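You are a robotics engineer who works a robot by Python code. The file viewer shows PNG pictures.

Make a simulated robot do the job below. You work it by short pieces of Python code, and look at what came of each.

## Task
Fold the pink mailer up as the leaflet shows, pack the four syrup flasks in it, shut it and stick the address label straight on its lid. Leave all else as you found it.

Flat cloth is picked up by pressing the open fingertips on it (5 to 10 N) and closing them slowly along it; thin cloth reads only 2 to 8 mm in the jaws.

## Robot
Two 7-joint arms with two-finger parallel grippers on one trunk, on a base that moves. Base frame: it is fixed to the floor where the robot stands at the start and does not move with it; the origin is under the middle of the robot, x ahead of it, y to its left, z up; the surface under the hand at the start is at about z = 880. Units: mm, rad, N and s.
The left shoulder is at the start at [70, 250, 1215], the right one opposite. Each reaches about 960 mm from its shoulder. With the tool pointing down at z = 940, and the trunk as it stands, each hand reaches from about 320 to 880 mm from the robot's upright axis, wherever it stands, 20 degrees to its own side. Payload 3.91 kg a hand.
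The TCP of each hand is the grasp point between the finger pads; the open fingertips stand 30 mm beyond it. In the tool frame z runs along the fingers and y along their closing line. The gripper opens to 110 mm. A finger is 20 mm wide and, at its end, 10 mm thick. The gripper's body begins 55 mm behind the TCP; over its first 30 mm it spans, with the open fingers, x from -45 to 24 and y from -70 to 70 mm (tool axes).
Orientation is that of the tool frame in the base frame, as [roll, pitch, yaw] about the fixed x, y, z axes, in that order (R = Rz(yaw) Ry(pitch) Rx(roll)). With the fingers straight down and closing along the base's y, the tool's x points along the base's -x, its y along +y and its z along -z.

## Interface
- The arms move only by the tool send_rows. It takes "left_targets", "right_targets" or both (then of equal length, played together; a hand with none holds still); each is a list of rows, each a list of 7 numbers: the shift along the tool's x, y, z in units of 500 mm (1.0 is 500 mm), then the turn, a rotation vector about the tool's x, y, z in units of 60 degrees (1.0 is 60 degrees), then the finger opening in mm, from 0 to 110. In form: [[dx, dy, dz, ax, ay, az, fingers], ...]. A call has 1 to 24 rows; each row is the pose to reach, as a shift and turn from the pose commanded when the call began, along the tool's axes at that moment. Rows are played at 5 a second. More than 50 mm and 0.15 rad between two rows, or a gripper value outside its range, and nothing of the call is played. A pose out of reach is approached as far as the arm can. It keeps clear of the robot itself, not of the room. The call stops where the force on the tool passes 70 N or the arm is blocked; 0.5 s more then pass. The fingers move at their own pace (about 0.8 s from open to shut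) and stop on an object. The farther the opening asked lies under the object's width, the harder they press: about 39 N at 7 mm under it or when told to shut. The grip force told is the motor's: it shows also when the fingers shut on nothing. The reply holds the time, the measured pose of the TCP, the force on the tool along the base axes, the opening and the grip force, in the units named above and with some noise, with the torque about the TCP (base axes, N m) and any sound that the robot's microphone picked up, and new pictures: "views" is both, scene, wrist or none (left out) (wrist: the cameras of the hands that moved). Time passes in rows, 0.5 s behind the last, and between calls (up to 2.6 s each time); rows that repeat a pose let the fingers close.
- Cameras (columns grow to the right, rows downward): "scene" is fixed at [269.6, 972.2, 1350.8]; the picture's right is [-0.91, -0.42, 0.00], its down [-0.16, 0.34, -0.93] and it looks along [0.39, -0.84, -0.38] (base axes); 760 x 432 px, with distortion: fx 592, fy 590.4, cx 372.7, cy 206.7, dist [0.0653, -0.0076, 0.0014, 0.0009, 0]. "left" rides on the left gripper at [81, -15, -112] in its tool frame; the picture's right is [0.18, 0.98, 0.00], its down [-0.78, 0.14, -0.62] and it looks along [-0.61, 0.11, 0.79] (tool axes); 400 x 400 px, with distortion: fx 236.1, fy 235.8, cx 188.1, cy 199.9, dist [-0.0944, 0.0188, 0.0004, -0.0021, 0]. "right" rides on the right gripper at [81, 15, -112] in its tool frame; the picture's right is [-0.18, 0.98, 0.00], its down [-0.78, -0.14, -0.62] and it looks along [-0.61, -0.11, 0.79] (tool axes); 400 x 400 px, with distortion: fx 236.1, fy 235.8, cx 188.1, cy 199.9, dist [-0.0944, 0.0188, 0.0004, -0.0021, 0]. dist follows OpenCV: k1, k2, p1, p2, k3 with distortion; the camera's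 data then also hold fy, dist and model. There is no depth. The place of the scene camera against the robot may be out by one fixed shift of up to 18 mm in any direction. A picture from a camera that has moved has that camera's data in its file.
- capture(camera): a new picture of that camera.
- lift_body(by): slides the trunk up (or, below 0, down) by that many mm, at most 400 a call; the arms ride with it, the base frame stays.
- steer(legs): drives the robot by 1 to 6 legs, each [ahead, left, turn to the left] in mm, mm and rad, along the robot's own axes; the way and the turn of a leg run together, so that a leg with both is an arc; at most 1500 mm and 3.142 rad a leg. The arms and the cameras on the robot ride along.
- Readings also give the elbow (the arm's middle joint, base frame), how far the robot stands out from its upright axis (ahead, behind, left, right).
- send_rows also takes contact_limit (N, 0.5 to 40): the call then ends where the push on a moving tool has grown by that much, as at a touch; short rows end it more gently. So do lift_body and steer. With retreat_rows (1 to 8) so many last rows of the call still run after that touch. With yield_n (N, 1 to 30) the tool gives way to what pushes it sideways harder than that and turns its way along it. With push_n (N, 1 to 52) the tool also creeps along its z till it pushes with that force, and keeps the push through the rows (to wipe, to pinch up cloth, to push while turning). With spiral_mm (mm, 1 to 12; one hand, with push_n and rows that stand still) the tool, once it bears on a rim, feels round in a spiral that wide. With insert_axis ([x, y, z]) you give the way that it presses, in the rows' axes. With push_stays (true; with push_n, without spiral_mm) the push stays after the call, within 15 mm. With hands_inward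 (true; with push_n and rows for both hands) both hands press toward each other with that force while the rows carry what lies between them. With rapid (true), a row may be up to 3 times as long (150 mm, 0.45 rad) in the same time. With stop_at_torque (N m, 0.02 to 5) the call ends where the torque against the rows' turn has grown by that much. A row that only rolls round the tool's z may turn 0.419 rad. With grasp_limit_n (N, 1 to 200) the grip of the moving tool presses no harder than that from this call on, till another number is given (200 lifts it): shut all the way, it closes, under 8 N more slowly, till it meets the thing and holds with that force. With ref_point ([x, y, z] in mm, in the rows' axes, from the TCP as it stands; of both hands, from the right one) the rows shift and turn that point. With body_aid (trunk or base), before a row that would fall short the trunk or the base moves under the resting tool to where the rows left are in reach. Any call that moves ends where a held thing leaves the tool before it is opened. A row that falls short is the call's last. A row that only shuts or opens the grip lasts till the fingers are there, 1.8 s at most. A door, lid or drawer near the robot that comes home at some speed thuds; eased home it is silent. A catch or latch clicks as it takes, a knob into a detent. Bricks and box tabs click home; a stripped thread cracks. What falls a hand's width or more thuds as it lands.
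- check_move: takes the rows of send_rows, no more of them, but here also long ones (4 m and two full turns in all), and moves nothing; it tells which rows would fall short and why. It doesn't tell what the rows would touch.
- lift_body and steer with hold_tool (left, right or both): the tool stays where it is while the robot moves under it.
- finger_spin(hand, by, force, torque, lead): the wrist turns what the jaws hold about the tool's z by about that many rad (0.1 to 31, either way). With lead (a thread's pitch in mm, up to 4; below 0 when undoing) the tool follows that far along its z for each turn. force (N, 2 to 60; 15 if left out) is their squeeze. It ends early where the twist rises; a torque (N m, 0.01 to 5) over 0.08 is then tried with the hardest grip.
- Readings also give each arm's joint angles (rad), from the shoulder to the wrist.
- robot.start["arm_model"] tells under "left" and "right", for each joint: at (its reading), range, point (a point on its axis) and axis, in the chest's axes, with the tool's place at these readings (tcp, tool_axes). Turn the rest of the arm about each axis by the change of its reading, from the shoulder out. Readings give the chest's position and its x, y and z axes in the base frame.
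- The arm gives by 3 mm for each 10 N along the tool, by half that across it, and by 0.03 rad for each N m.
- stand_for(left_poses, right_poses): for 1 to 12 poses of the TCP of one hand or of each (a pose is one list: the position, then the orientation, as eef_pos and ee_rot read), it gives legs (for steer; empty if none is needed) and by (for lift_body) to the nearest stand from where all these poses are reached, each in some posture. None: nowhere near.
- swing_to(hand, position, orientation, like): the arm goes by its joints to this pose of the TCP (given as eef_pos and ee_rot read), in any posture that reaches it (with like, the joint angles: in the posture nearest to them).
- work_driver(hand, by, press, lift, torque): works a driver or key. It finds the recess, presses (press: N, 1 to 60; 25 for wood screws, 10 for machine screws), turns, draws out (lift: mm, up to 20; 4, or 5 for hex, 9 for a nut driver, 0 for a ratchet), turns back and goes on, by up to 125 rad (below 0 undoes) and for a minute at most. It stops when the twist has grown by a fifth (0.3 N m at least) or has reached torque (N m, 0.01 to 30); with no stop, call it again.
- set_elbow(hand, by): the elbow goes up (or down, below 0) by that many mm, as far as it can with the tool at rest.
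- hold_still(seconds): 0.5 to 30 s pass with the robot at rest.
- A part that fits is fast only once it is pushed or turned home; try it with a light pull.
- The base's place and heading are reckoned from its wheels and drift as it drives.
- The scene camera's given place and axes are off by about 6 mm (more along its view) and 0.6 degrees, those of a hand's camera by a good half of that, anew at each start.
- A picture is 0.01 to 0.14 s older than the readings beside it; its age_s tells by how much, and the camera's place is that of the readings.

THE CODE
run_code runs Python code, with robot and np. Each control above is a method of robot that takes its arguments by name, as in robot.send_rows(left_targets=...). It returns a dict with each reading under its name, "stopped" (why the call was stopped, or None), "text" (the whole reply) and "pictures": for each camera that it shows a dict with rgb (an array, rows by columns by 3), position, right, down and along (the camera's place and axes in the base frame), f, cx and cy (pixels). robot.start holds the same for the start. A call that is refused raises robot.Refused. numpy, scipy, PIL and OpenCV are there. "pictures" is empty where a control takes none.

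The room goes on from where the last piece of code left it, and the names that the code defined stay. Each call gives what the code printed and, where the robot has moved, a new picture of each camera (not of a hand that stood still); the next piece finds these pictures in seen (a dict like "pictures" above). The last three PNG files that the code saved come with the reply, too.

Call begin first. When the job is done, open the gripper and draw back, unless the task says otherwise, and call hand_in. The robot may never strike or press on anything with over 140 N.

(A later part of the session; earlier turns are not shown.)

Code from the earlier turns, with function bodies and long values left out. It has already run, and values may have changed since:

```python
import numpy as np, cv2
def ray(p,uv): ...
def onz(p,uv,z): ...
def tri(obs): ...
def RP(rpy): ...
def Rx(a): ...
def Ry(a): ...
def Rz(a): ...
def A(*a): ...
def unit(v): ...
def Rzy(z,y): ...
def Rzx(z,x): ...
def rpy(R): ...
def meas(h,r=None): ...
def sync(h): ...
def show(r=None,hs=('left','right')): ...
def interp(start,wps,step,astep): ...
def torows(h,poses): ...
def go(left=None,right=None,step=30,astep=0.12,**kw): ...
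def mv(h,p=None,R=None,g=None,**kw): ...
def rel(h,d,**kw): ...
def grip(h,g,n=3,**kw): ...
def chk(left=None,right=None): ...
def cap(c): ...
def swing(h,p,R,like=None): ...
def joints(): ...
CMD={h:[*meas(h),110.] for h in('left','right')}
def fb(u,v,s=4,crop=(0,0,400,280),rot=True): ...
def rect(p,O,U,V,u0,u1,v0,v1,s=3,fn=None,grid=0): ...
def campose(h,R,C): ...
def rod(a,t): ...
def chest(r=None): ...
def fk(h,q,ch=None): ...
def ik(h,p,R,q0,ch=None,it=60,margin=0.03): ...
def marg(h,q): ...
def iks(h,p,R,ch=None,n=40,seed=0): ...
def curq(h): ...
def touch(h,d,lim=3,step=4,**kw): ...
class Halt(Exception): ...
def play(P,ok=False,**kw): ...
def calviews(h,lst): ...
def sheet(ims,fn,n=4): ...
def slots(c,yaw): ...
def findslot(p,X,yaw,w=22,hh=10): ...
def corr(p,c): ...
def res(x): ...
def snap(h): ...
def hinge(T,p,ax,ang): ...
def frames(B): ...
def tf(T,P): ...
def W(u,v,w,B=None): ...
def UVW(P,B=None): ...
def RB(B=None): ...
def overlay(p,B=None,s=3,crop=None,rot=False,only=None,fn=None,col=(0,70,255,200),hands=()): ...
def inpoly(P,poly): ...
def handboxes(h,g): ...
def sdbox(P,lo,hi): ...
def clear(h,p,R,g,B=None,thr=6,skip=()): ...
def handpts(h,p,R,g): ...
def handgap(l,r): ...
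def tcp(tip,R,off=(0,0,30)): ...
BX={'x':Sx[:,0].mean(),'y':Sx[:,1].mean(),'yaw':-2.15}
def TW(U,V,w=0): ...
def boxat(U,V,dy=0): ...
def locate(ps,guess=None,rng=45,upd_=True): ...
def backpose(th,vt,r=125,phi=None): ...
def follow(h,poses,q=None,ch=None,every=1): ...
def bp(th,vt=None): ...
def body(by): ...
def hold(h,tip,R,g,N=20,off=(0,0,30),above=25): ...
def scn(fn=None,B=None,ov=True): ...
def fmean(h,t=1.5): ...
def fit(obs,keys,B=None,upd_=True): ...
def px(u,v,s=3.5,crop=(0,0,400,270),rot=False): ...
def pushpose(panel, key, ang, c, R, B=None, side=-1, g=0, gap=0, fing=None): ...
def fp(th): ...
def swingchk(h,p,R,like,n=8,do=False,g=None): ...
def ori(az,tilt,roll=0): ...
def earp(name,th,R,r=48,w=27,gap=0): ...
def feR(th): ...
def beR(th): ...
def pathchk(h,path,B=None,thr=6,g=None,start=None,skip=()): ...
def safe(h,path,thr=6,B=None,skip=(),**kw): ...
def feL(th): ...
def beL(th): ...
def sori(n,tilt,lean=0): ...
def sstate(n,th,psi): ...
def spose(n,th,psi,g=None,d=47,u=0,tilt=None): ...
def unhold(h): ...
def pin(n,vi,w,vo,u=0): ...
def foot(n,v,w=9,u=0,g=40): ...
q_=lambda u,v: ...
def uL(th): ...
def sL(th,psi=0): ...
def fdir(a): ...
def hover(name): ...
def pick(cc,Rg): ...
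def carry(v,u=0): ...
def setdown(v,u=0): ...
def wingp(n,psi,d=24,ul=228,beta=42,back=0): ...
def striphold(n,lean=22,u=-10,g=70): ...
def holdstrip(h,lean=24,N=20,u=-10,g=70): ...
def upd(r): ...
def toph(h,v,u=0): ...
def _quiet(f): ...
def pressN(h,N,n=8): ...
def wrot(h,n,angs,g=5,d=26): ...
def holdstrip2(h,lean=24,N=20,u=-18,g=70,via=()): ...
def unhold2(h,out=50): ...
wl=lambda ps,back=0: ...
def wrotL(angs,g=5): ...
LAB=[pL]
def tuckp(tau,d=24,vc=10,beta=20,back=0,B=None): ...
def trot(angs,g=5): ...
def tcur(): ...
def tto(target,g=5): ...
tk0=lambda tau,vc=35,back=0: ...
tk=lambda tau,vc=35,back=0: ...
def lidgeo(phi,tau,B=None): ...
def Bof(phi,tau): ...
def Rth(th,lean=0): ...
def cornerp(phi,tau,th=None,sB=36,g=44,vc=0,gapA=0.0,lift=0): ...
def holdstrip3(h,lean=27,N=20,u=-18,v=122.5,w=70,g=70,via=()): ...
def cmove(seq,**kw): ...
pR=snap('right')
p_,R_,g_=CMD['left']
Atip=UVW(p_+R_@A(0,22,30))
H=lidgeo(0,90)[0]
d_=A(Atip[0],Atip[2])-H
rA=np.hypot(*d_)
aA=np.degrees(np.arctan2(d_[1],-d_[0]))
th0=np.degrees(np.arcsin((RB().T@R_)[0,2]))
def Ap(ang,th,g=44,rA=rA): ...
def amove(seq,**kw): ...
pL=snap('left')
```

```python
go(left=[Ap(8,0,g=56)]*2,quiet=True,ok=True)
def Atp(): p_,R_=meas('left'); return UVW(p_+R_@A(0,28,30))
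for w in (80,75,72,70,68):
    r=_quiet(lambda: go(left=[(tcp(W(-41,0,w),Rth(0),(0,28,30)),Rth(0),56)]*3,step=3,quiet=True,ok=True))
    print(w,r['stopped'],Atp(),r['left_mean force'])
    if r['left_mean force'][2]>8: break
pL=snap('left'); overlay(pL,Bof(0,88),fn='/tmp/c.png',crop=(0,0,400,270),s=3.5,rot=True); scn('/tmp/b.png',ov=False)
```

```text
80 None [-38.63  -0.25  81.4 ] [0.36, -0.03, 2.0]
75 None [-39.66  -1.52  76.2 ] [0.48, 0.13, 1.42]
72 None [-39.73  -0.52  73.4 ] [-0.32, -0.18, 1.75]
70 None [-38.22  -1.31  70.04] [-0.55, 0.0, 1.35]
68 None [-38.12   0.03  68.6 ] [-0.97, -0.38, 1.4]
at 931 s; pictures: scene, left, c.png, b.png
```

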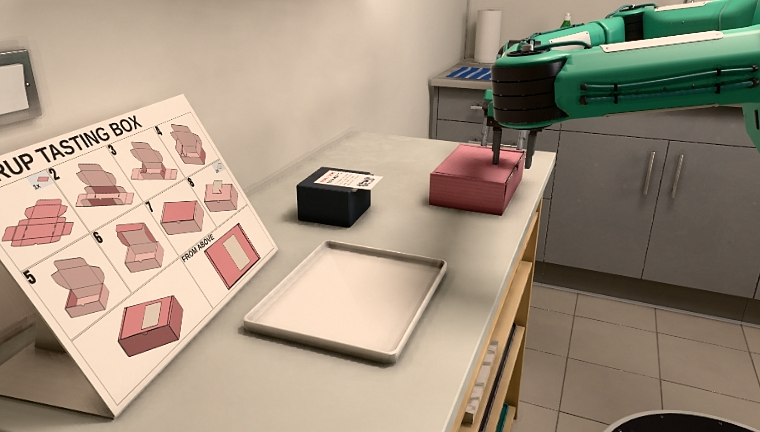

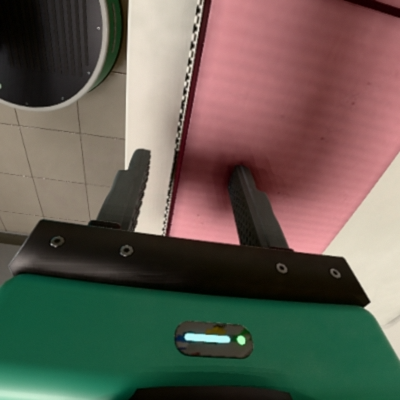

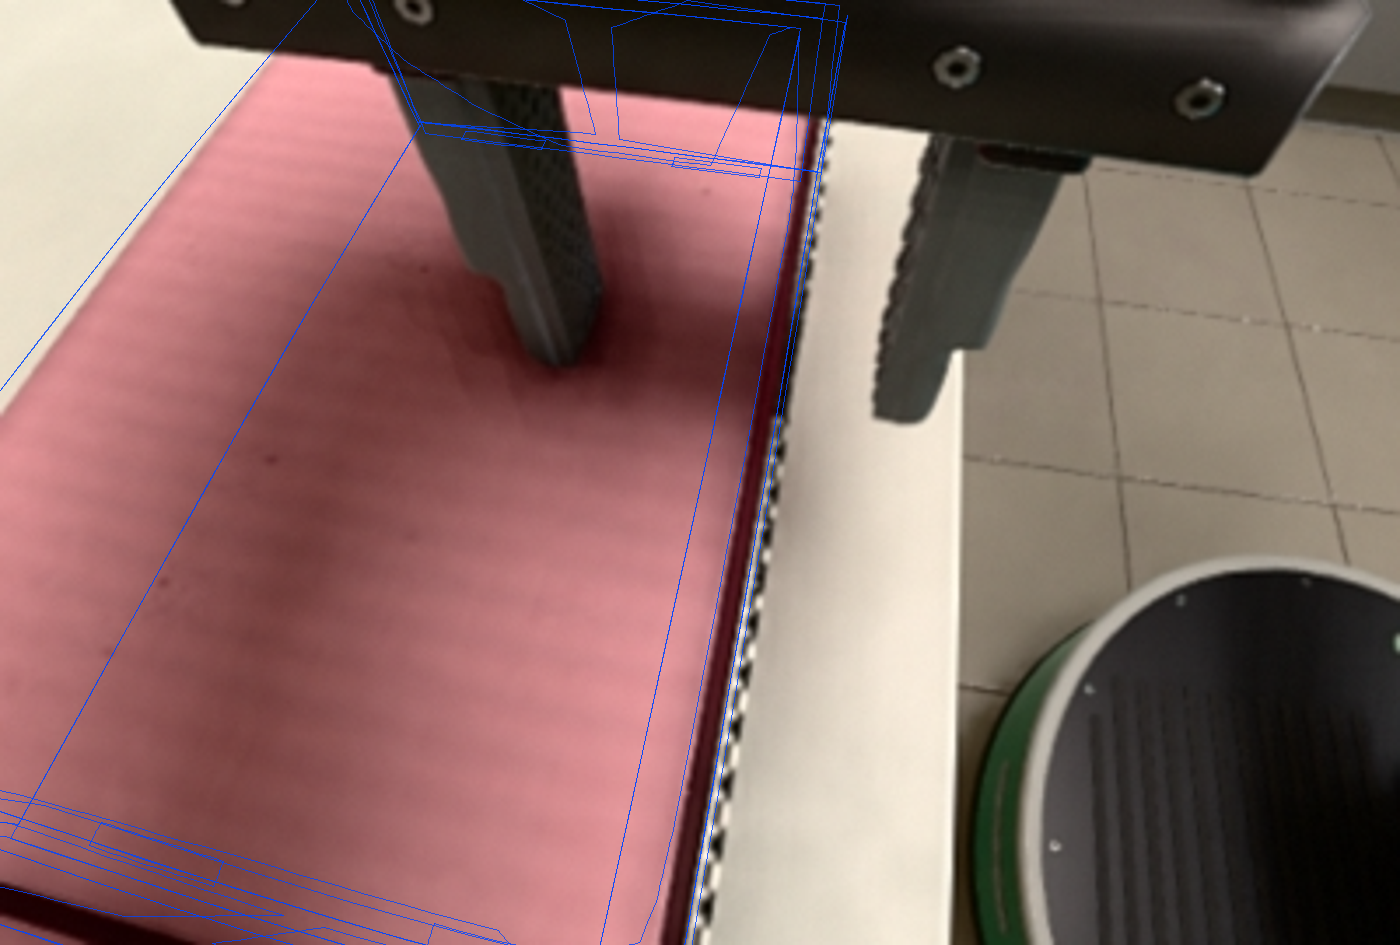

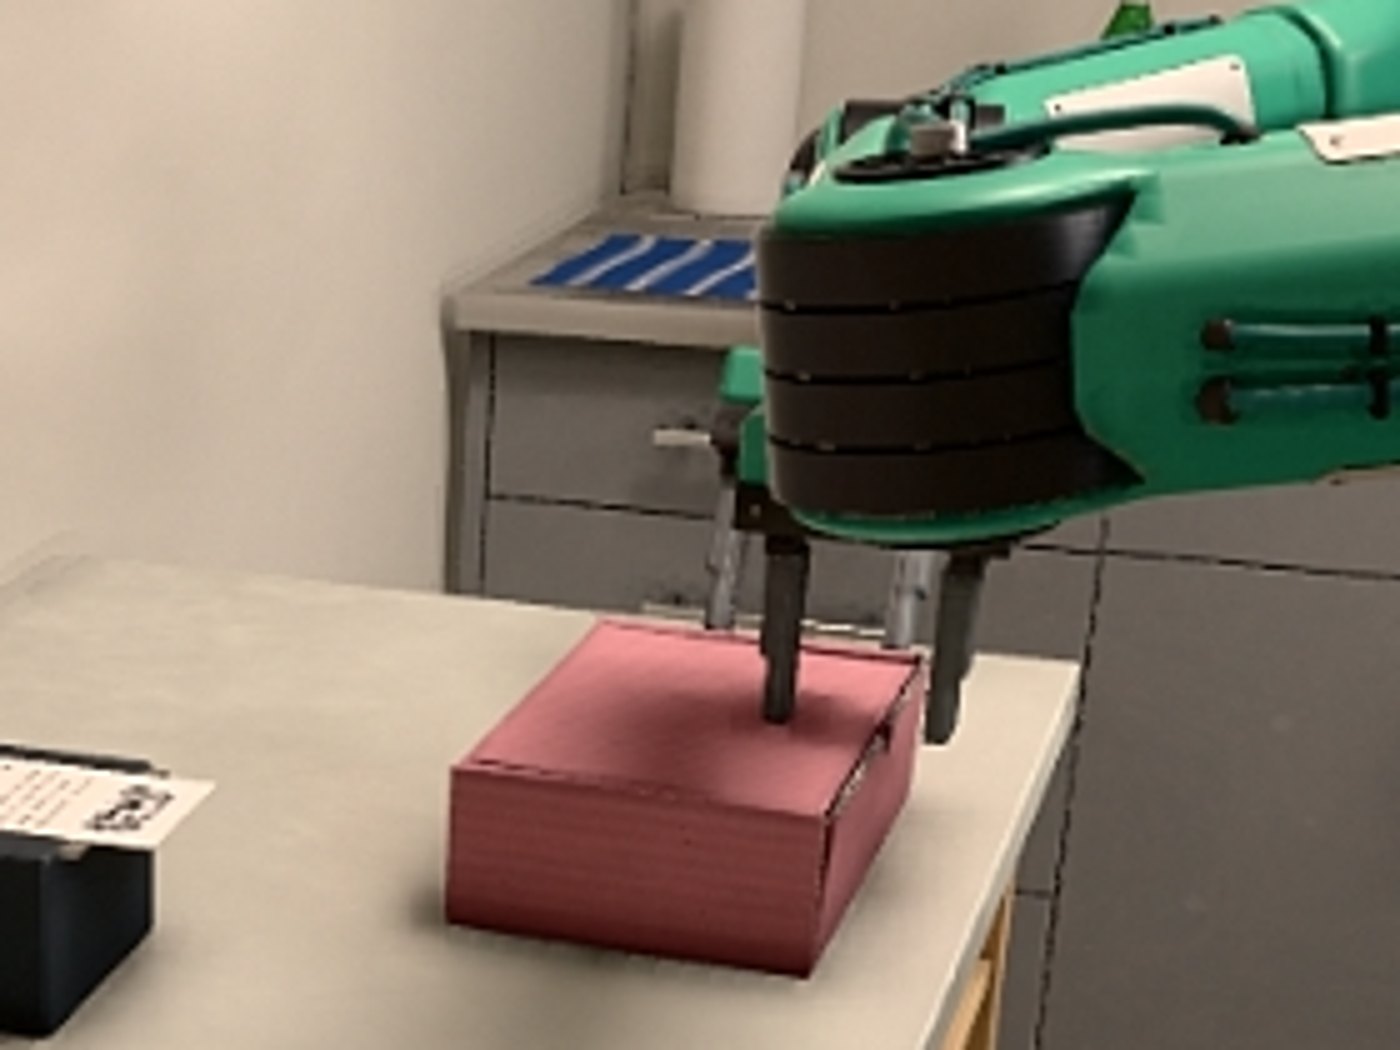

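```python
for w in (66,64.5,63,61.5):
    r=_quiet(lambda: go(left=[(tcp(W(-41,0,w),Rth(0),(0,28,30)),Rth(0),56)]*3,step=3,quiet=True,ok=True))
    print(w,r['stopped'],Atp(),r['left_mean force'])
    if r['left_mean force'][2]>5: break
for w in (67,70,74,90):
    r=_quiet(lambda: go(left=[(tcp(W(-41,0,w),Rth(0),(0,28,30)),Rth(0),56)]*3,step=3,quiet=True,ok=True))
    print(w,r['stopped'],Atp(),r['left_mean force'])
pL=snap('left'); overlay(pL,Bof(0,88),fn='/tmp/c.png',crop=(0,0,400,270),s=3.5,rot=True); scn('/tmp/b.png',ov=False)
```

```text
66 None [-39.18   0.63  67.71] [0.31, -0.89, 3.22]
64.5 None [-39.09   0.6   67.5 ] [-0.99, 0.14, 7.37]
67 None [-39.17   0.65  67.63] [-0.92, -0.09, 2.82]
70 None [-38.76   0.95  69.93] [0.0, 0.28, -0.09]
74 None [-38.21   2.74  74.13] [0.15, -0.24, 0.49]
90 None [-37.86   0.93  92.53] [-0.63, 0.6, 0.12]
at 937 s; pictures: scene, left, c.png, b.png
```

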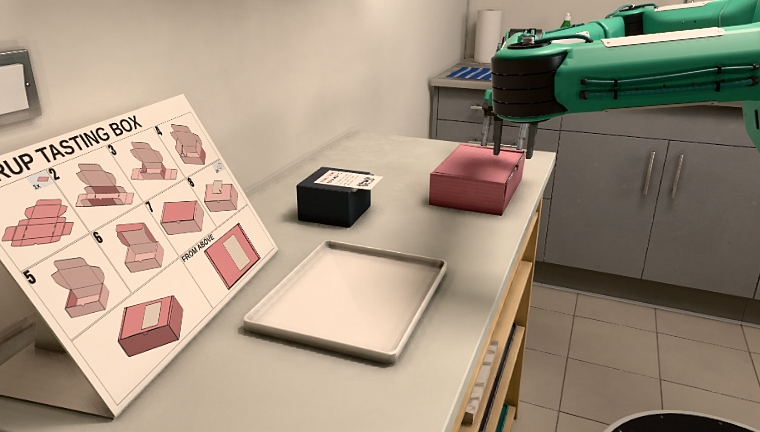

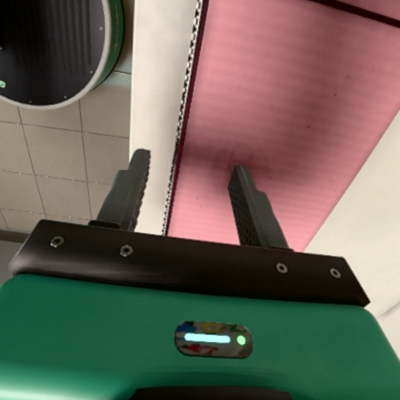

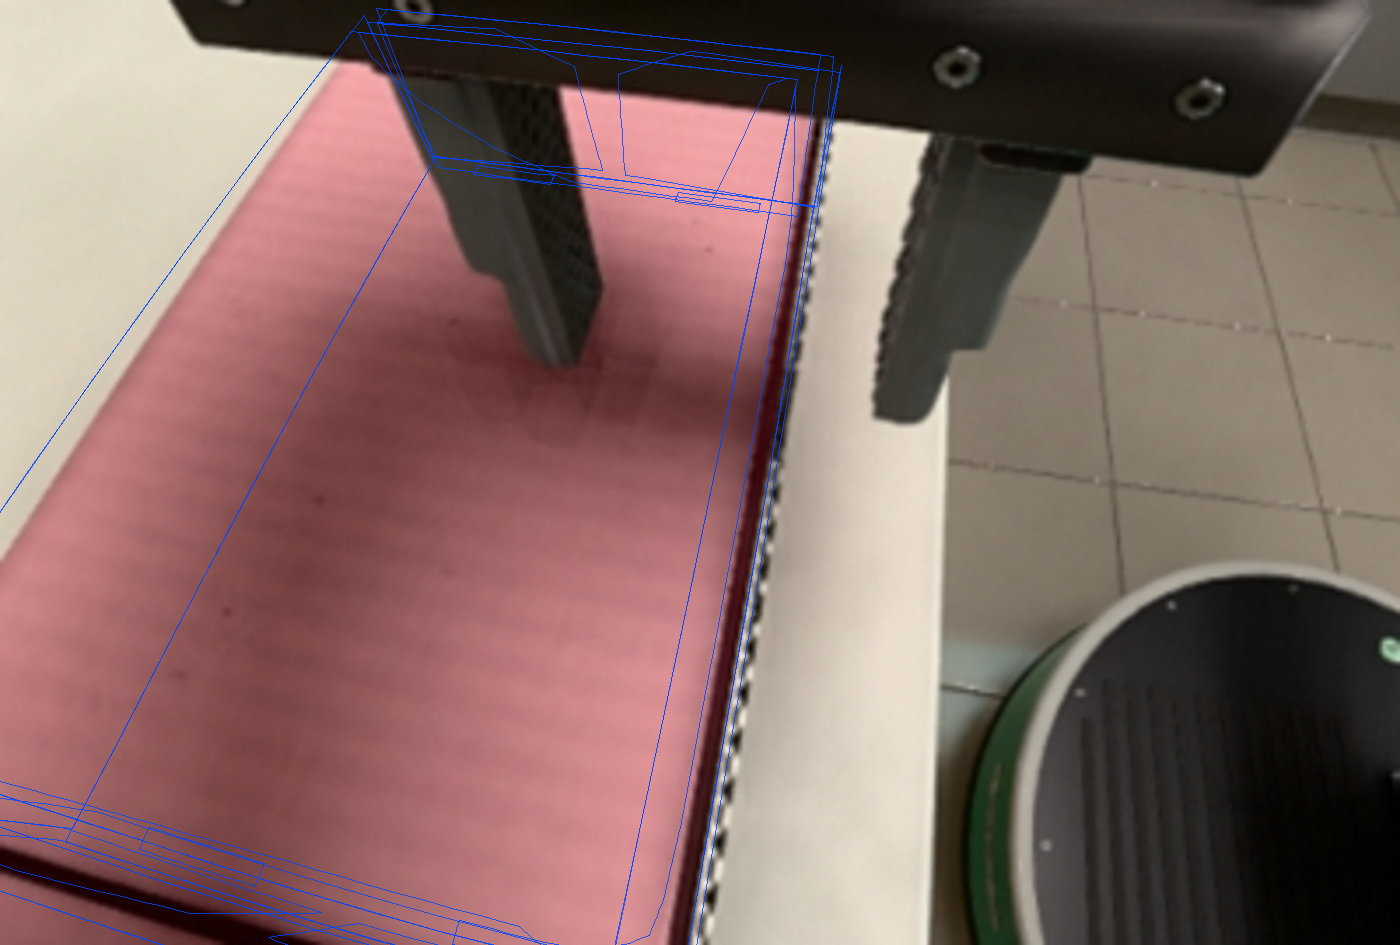

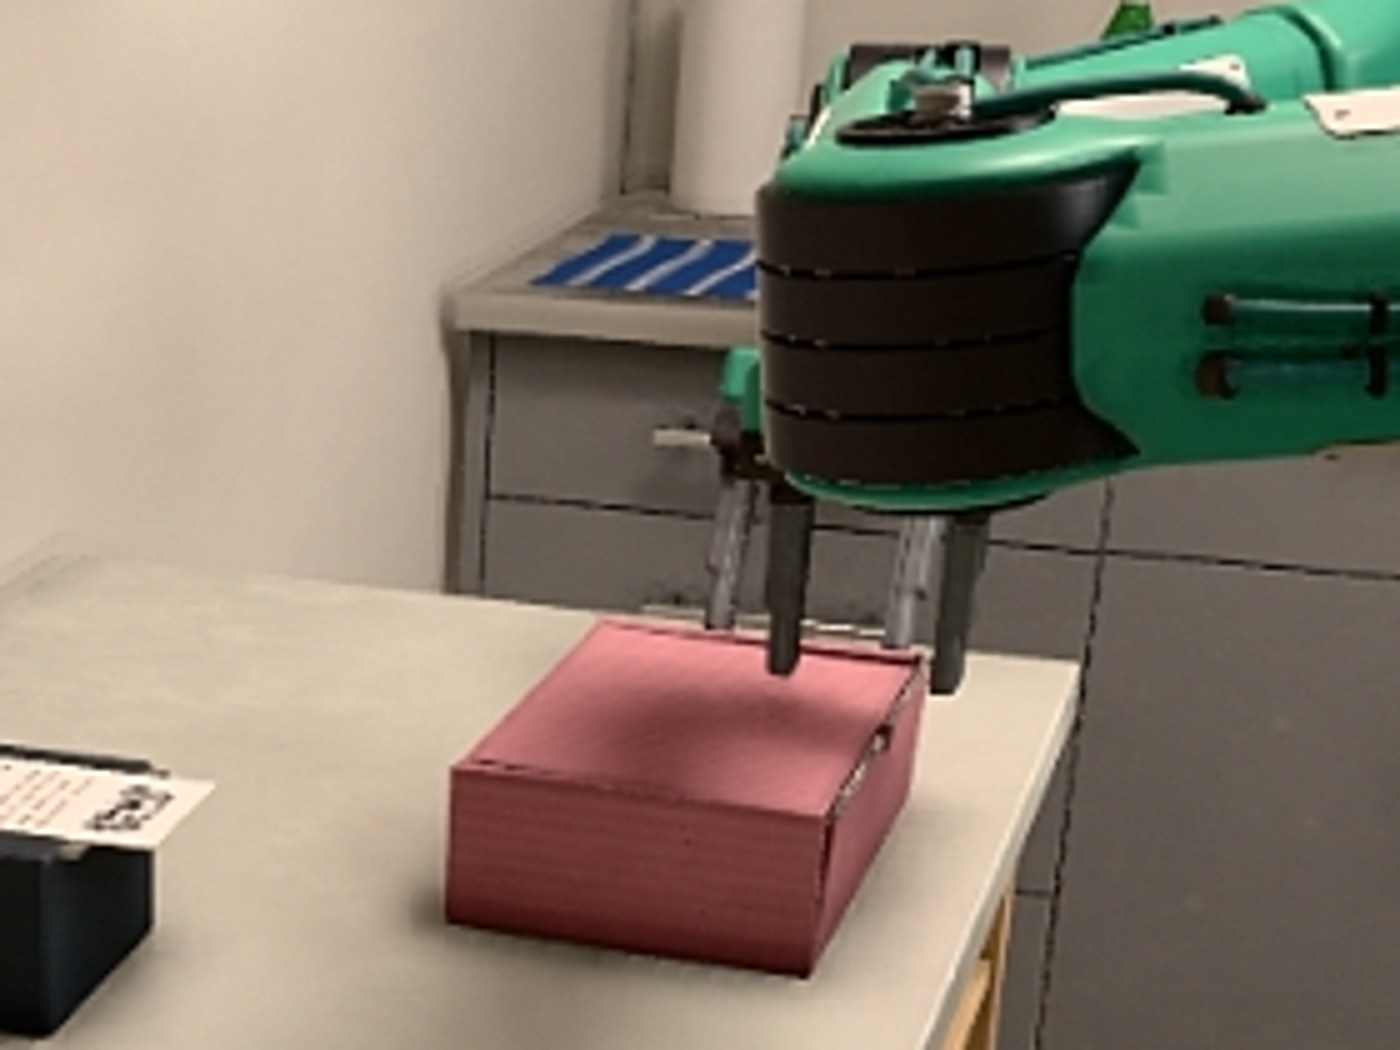

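```python
BX.update(back=89,lid=92,tuck=90)
unhold2('right',60)
safe('left',[(W(-40,20,170),Rth(0),0),(W(-30,230,200),ori(-40,10),0)],skip=('lid',))
safe('right',[(W(-20,-150,170),ori(0,0),0),(W(-15,-108,125),ori(0,0),0)])
toph('right',-108,-15)
for N in (10,16): pressN('right',N,6)
unhold('right')
safe('right',[(W(-20,-150,170),ori(0,0),0),(W(-20,-260,200),ori(40,15),0)])
safe('left',[(W(-20,150,170),ori(0,0),0),(W(-15,108,125),ori(0,0),0)])
toph('left',108,-15)
for N in (10,16): pressN('left',N,6)
unhold('left')
```

```text
R [ 548.2 -393.5 1029. ] err [  0.21   4.3  -11.91] 0.9deg F [0.9, 0.0, -0.8] g 70.2 0.0
   right joints allow a turn about the tool's z of: [4.014, -2.269]
top at [ -17.19 -107.34   71.  ] [0.1, 0.4, -0.4]
  N 10 [ -17.08 -106.94   70.7 ] [-0.96, -0.25, 9.1] [-1.9, 0.2, 9.4]
  N 16 [ -17.08 -106.84   70.6 ] [-2.64, 0.15, 14.9] [-1.3, -0.4, 16.8]
top at [-14.7  107.98  70.6 ] [-0.2, 0.5, 0.4]
  N 10 [-14.35 106.47  70.5 ] [-1.56, -0.46, 8.7] [-2.1, -0.5, 10.2]
  N 16 [-14.46 106.08  70.  ] [-2.66, -0.26, 14.64] [-1.5, -0.5, 17.0]
at 966 s; pictures: scene, right, left
```

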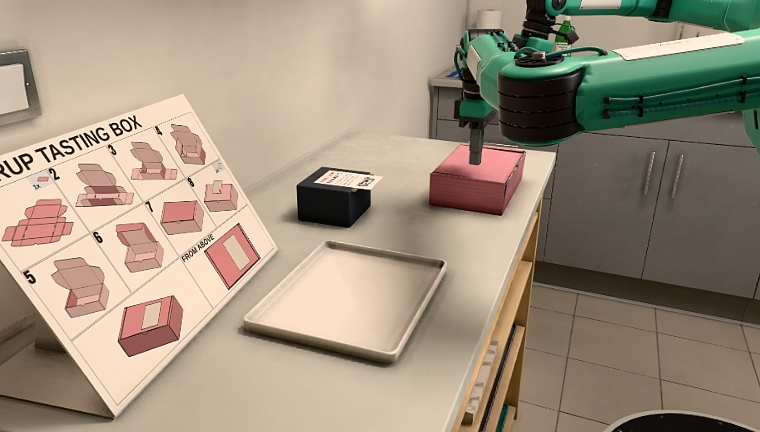

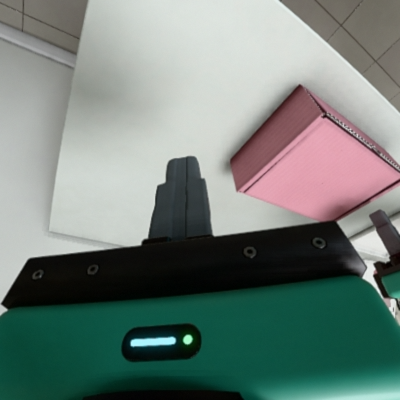

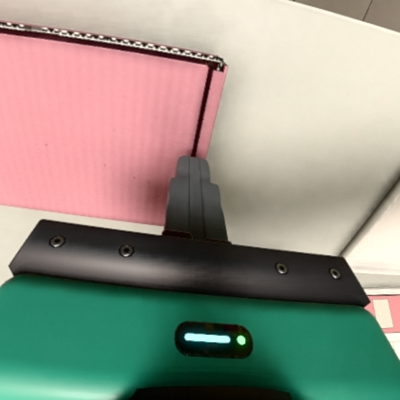

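```python
R1=ori(0,12); p1=campose('left',R1,(690,0,1150)); print(p1)
safe('left',[(W(-15,130,190),ori(0,5),100),(p1,R1,105)])
l1=snap('left')
R2=ori(-35,35); p2=campose('left',R2,(615,95,1090)); print(p2)
safe('left',[(p2,R2,105)])
l2=snap('left')
overlay(l1,BX,fn='/tmp/a.png',crop=(0,0,400,270),s=3.5,rot=True,only=[]); overlay(l2,BX,fn='/tmp/b.png',crop=(0,0,400,270),s=3.5,rot=True,only=[])
```

```text
[ 792.03   18.03 1057.29]
[ 732.38   35.84 1044.71]
at 973 s; pictures: scene, left, a.png, b.png
```

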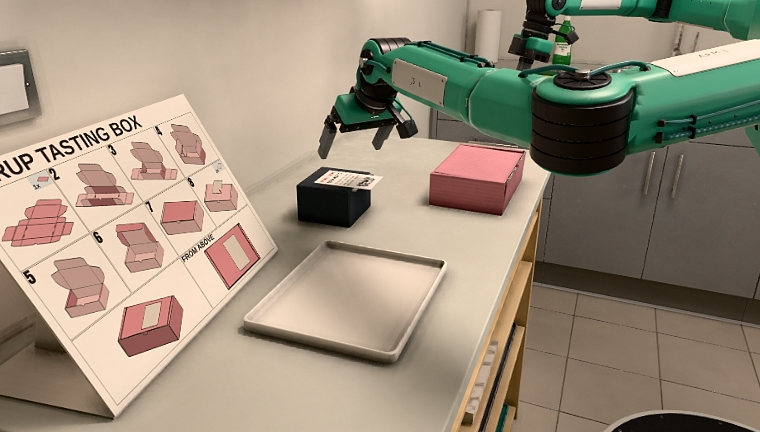

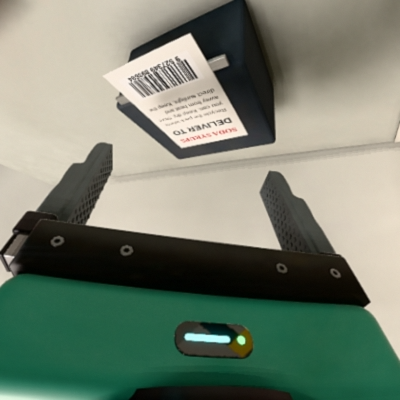

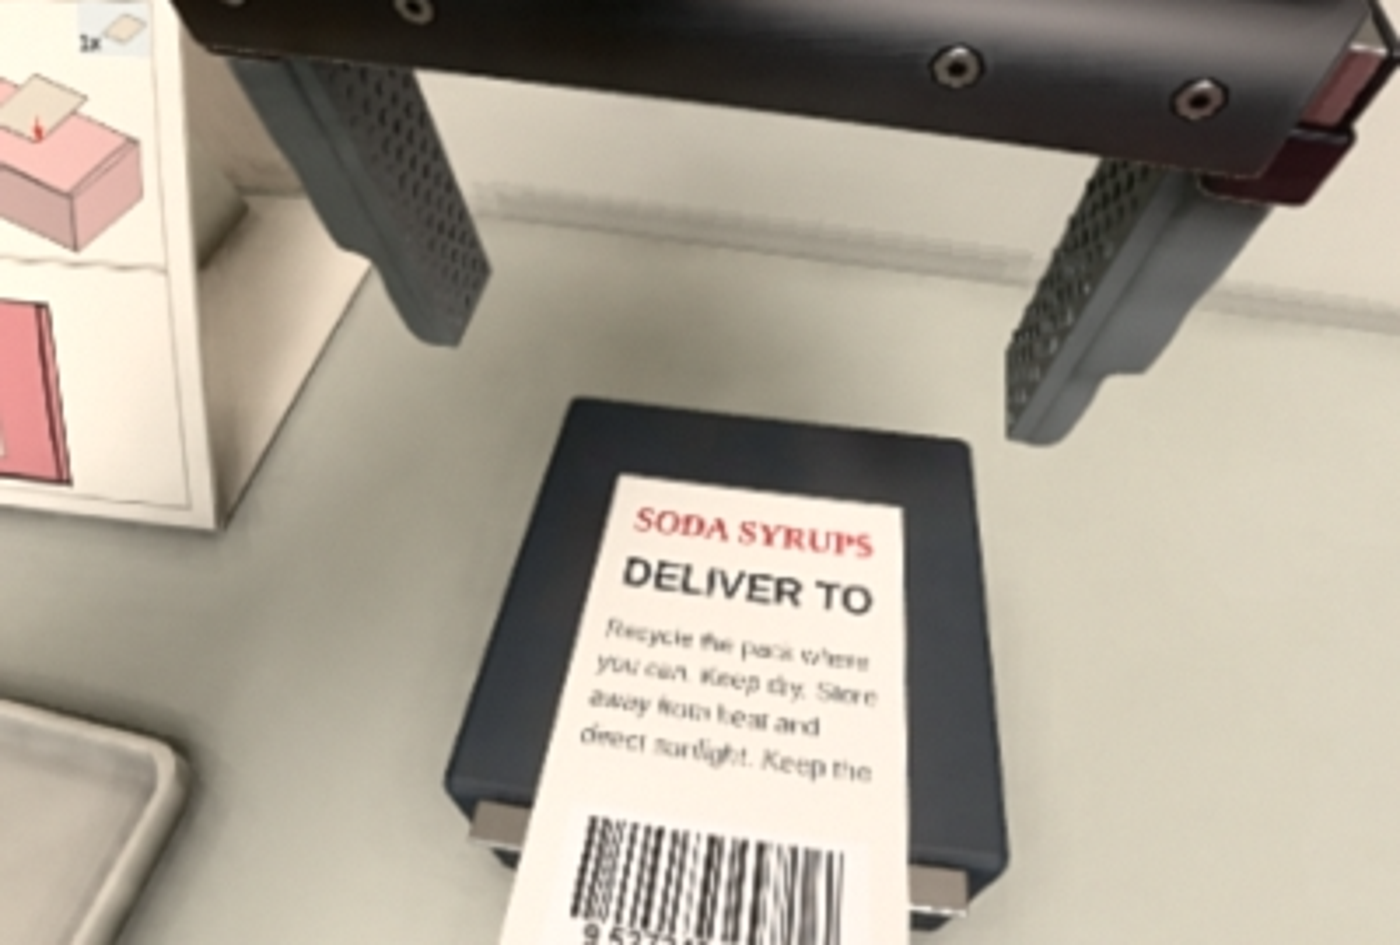

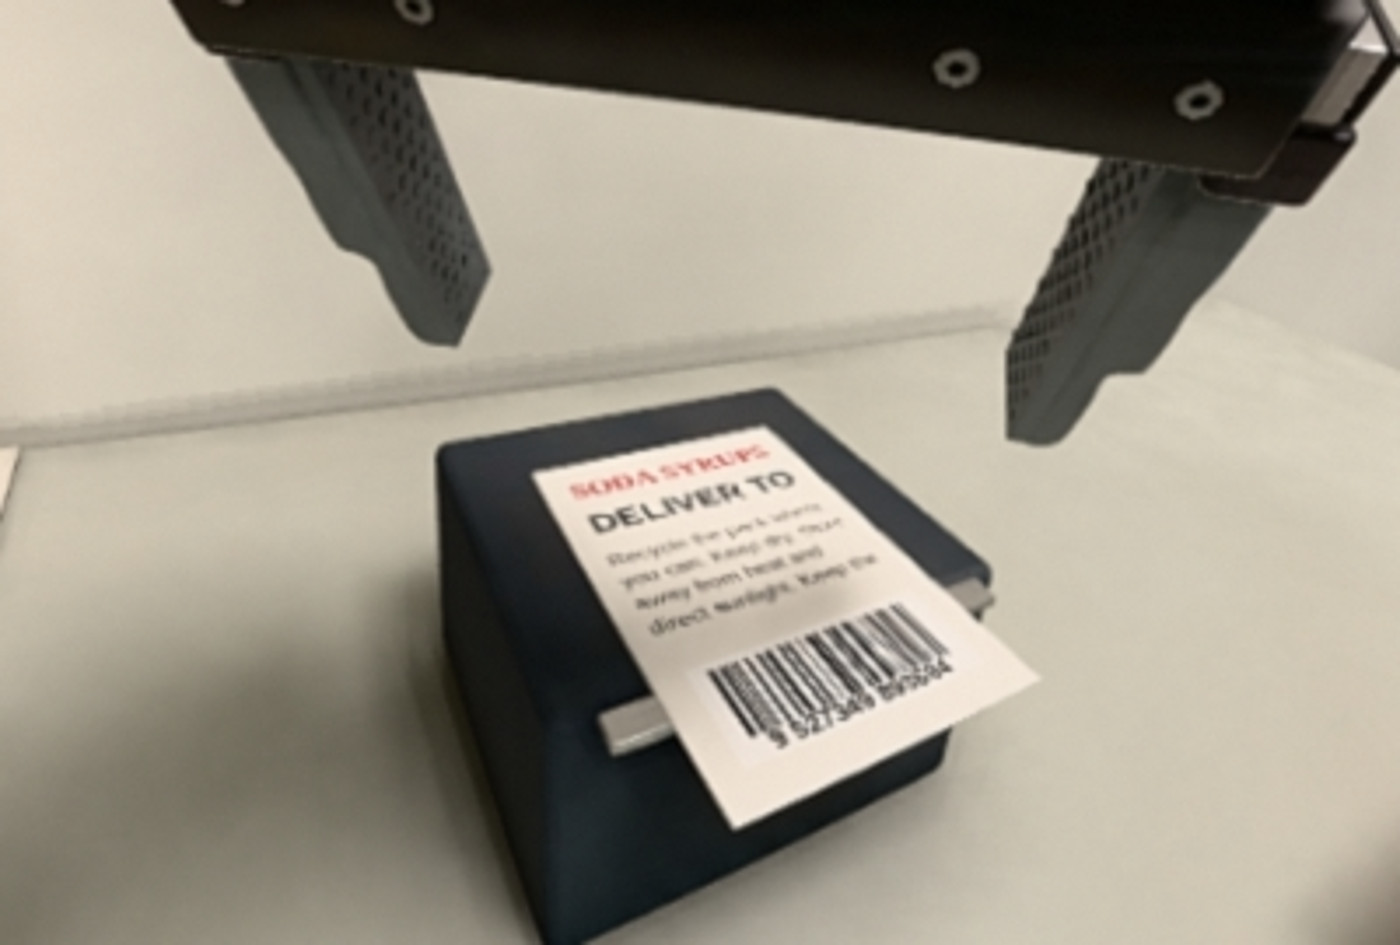

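```python
obs={'FL':[(l2,(531,471)),(l1,(619,474)),(LAB[0],(229,350)),(LAB[1],(421,333)),(LAB[2],(468,412))],
     'FR':[(l2,(765,426)),(l1,(902,508)),(LAB[0],(417,361)),(LAB[2],(596,431))],
     'NR':[(l2,(1042,679)),(LAB[0],(382,487)),(LAB[1],(489,454)),(LAB[2],(534,536))],
     'NL':[(l2,(733,830)),(LAB[0],(107,478)),(LAB[1],(283,418)),(LAB[2],(367,508))],
     'barL':[(l2,(608,742)),(l1,(470,838)),(LAB[0],(103,447))],'barR':[(l2,(995,600)),(l1,(968,910)),(LAB[0],(426,457))]}
LP={}
for k,o in obs.items():
    res=tri([(p,q_(*uv)) for p,uv in o]); print(k,res); LP[k]=res[0] if isinstance(res,tuple) else res
R3=ori(10,35); p3=campose('left',R3,(640,250,1180)); print(p3)
safe('left',[(p2+A(-30,60,60),R2,105),(p3,R3,105)])
l3=snap('left'); overlay(l3,BX,fn='/tmp/a.png',crop=(0,0,400,270),s=3.5,rot=True,only=[])
```

```text
FL (array([809.25,  52.23, 959.93]), [2.159669258639902, 1.3099135302383944, 0.613399386255758, 0.41658971156560387, 1.3370410535323805])
FR (array([814.84, -22.9 , 960.89]), [2.012118613007086, 1.1184808935611248, 1.0563648060494184, 1.3809485748662662])
NR (array([704.49, -34.11, 956.32]), [2.734395429001974, 0.6270265299183673, 0.9415192118592827, 1.516101701829736])
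NL (array([697.66,  42.55, 956.04]), [4.15337668963423, 0.29022090020266883, 0.49030726280717724, 1.1314560752976976])
barL (array([720.58,  56.77, 954.25]), [1.5217883558245477, 1.4028927260794335, 1.2872407112491955])
barR (array([728.76, -42.66, 954.85]), [1.273087286717619, 0.9378443121785764, 1.3777483764644625])
[ 764.84  291.17 1134.71]
at 976 s; pictures: scene, left, a.png
```

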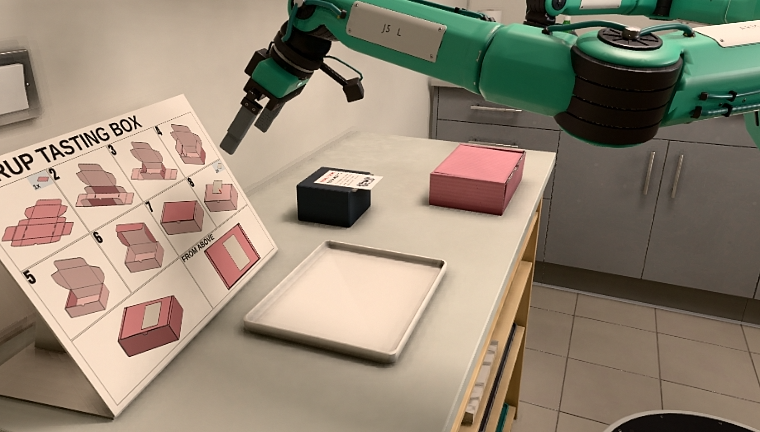

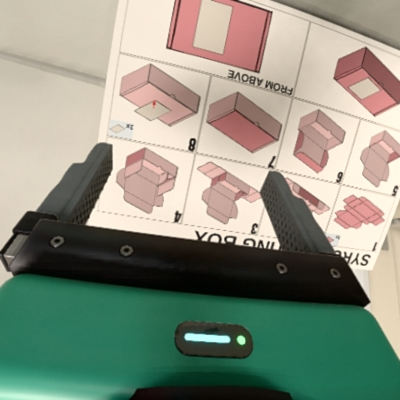

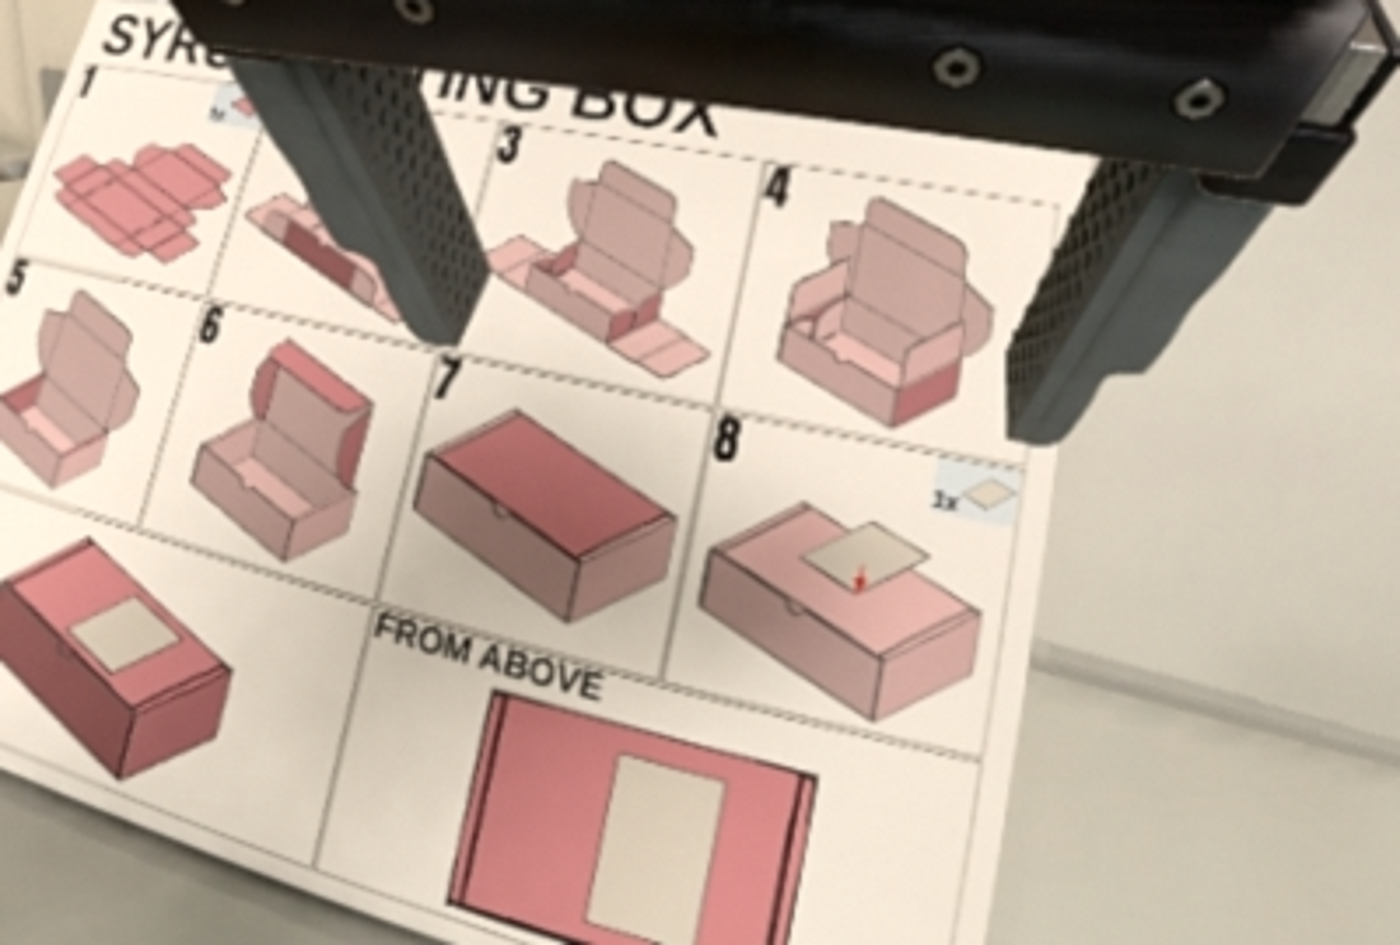

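```python
R4=ori(8,25); p4=campose('left',R4,(670,255,1120)); print(p4)
safe('left',[(p4,R4,105)])
l4=snap('left'); overlay(l4,BX,fn='/tmp/a.png',crop=(0,0,400,270),s=3.5,rot=True,only=[])
```

```text
[ 786.49  290.13 1052.73]
at 978 s; pictures: scene, left, a.png
```

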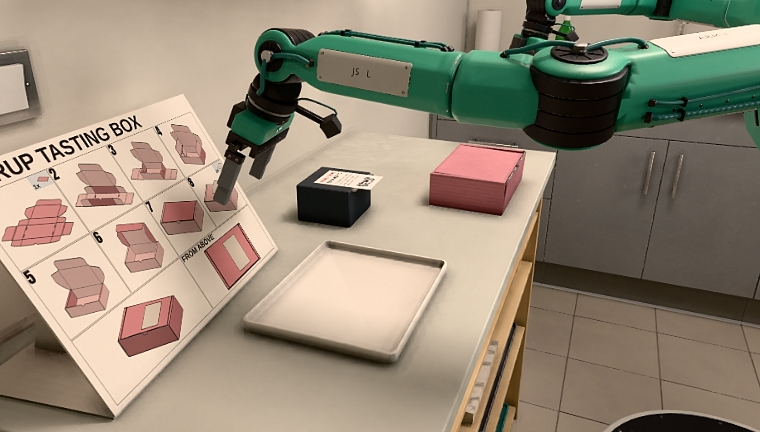

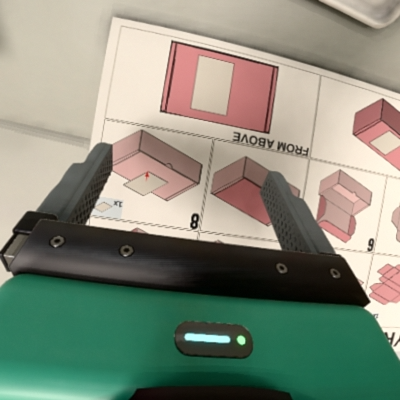

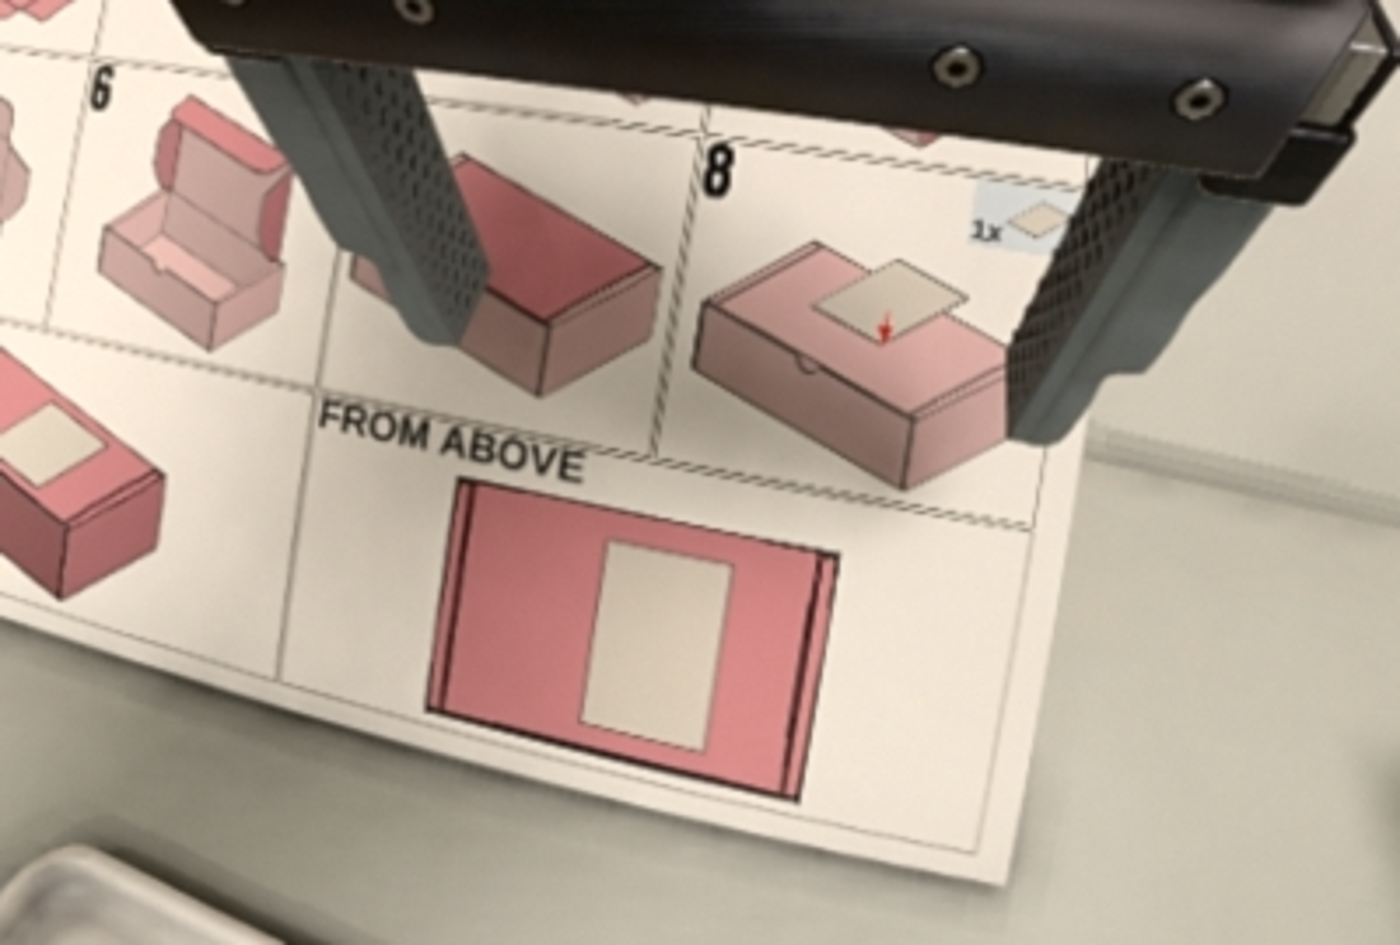

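```python
import cv2
def und(p,uv):
    P=onz(p,uv,p['position'][2]-100)-np.array(p['position']); return A(P@np.array(p['right']),P@np.array(p['down']))/(P@np.array(p['along']))
src=np.array([und(l4,q_(*c)) for c in [(458,479),(839,553),(799,801),(426,710)]],np.float32)
dst=np.array([(-117.2,75.9),(117.2,75.9),(117.2,-75.9),(-117.2,-75.9)],np.float32)
Hm=cv2.getPerspectiveTransform(src,dst)
lab=np.array([und(l4,q_(*c)) for c in [(609,541),(734,566),(703,753),(581,722)]],np.float32)
out=cv2.perspectiveTransform(lab[None],Hm)[0]; print(out, out.mean(0))
safe('left',[(A(640,200,1130),ori(0,30),40)])
l5=snap('left'); overlay(l5,BX,fn='/tmp/a.png',crop=(0,0,400,270),s=3.5,rot=True,only=[]); joints()
```

```text
Traceback (most recent call last):
  File "code118", line 8, in <module>
    out=cv2.perspectiveTransform(lab[None],Hm)[0]; print(out, out.mean(0))
        ~~~~~~~~~~~~~~~~~~~~~~~~^^^^^^^^^^^^^^
cv2.error: OpenCV(4.12.0) /io/opencv/modules/core/src/matmul.dispatch.cpp:550: error: (-215:Assertion failed) scn + 1 == m.cols in function 'perspectiveTransform'
at 978 s; pictures: none, as the robot has not moved
```

```python
def und(p,uv):
    P=np.array(onz(p,uv,p['position'][2]-100)).reshape(3)-np.array(p['position']); return A(P@np.array(p['right']),P@np.array(p['down']))/(P@np.array(p['along']))
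src=np.array([und(l4,q_(*c)) for c in [(458,479),(839,553),(799,801),(426,710)]],np.float32); print(src.shape)
dst=np.array([(-117.2,75.9),(117.2,75.9),(117.2,-75.9),(-117.2,-75.9)],np.float32)
Hm_=cv2.getPerspectiveTransform(src.reshape(4,2),dst)
lb=np.array([und(l4,q_(*c)) for c in [(609,541),(734,566),(703,753),(581,722)]]).reshape(4,2)
o=np.c_[lb,np.ones(4)]@Hm_.T; o=o[:,:2]/o[:,2:]; print(o,o.mean(0))
safe('left',[(A(640,200,1130),ori(0,30),40)])
l5=snap('left'); overlay(l5,BX,fn='/tmp/a.png',crop=(0,0,400,270),s=3.5,rot=True,only=[]); joints()
```

```text
(4, 2)
[[-16.5   57.05]
 [ 59.18  56.91]
 [ 58.   -59.52]
 [-17.35 -58.06]] [20.83 -0.9 ]
left [1.422, 1.059, -1.244, 1.691, 1.218, -1.339, 0.611] elbow [222.5, 375.9, 1220.7]
right [1.62, 1.086, -1.583, 1.95, 1.553, -1.332, 0.185] elbow [265.7, -807.9, 1259.2]
chest [-30.1, -222.2, 1247.5] [-37.7, -221.7, 0.035]
at 980 s; pictures: scene, left, a.png
```

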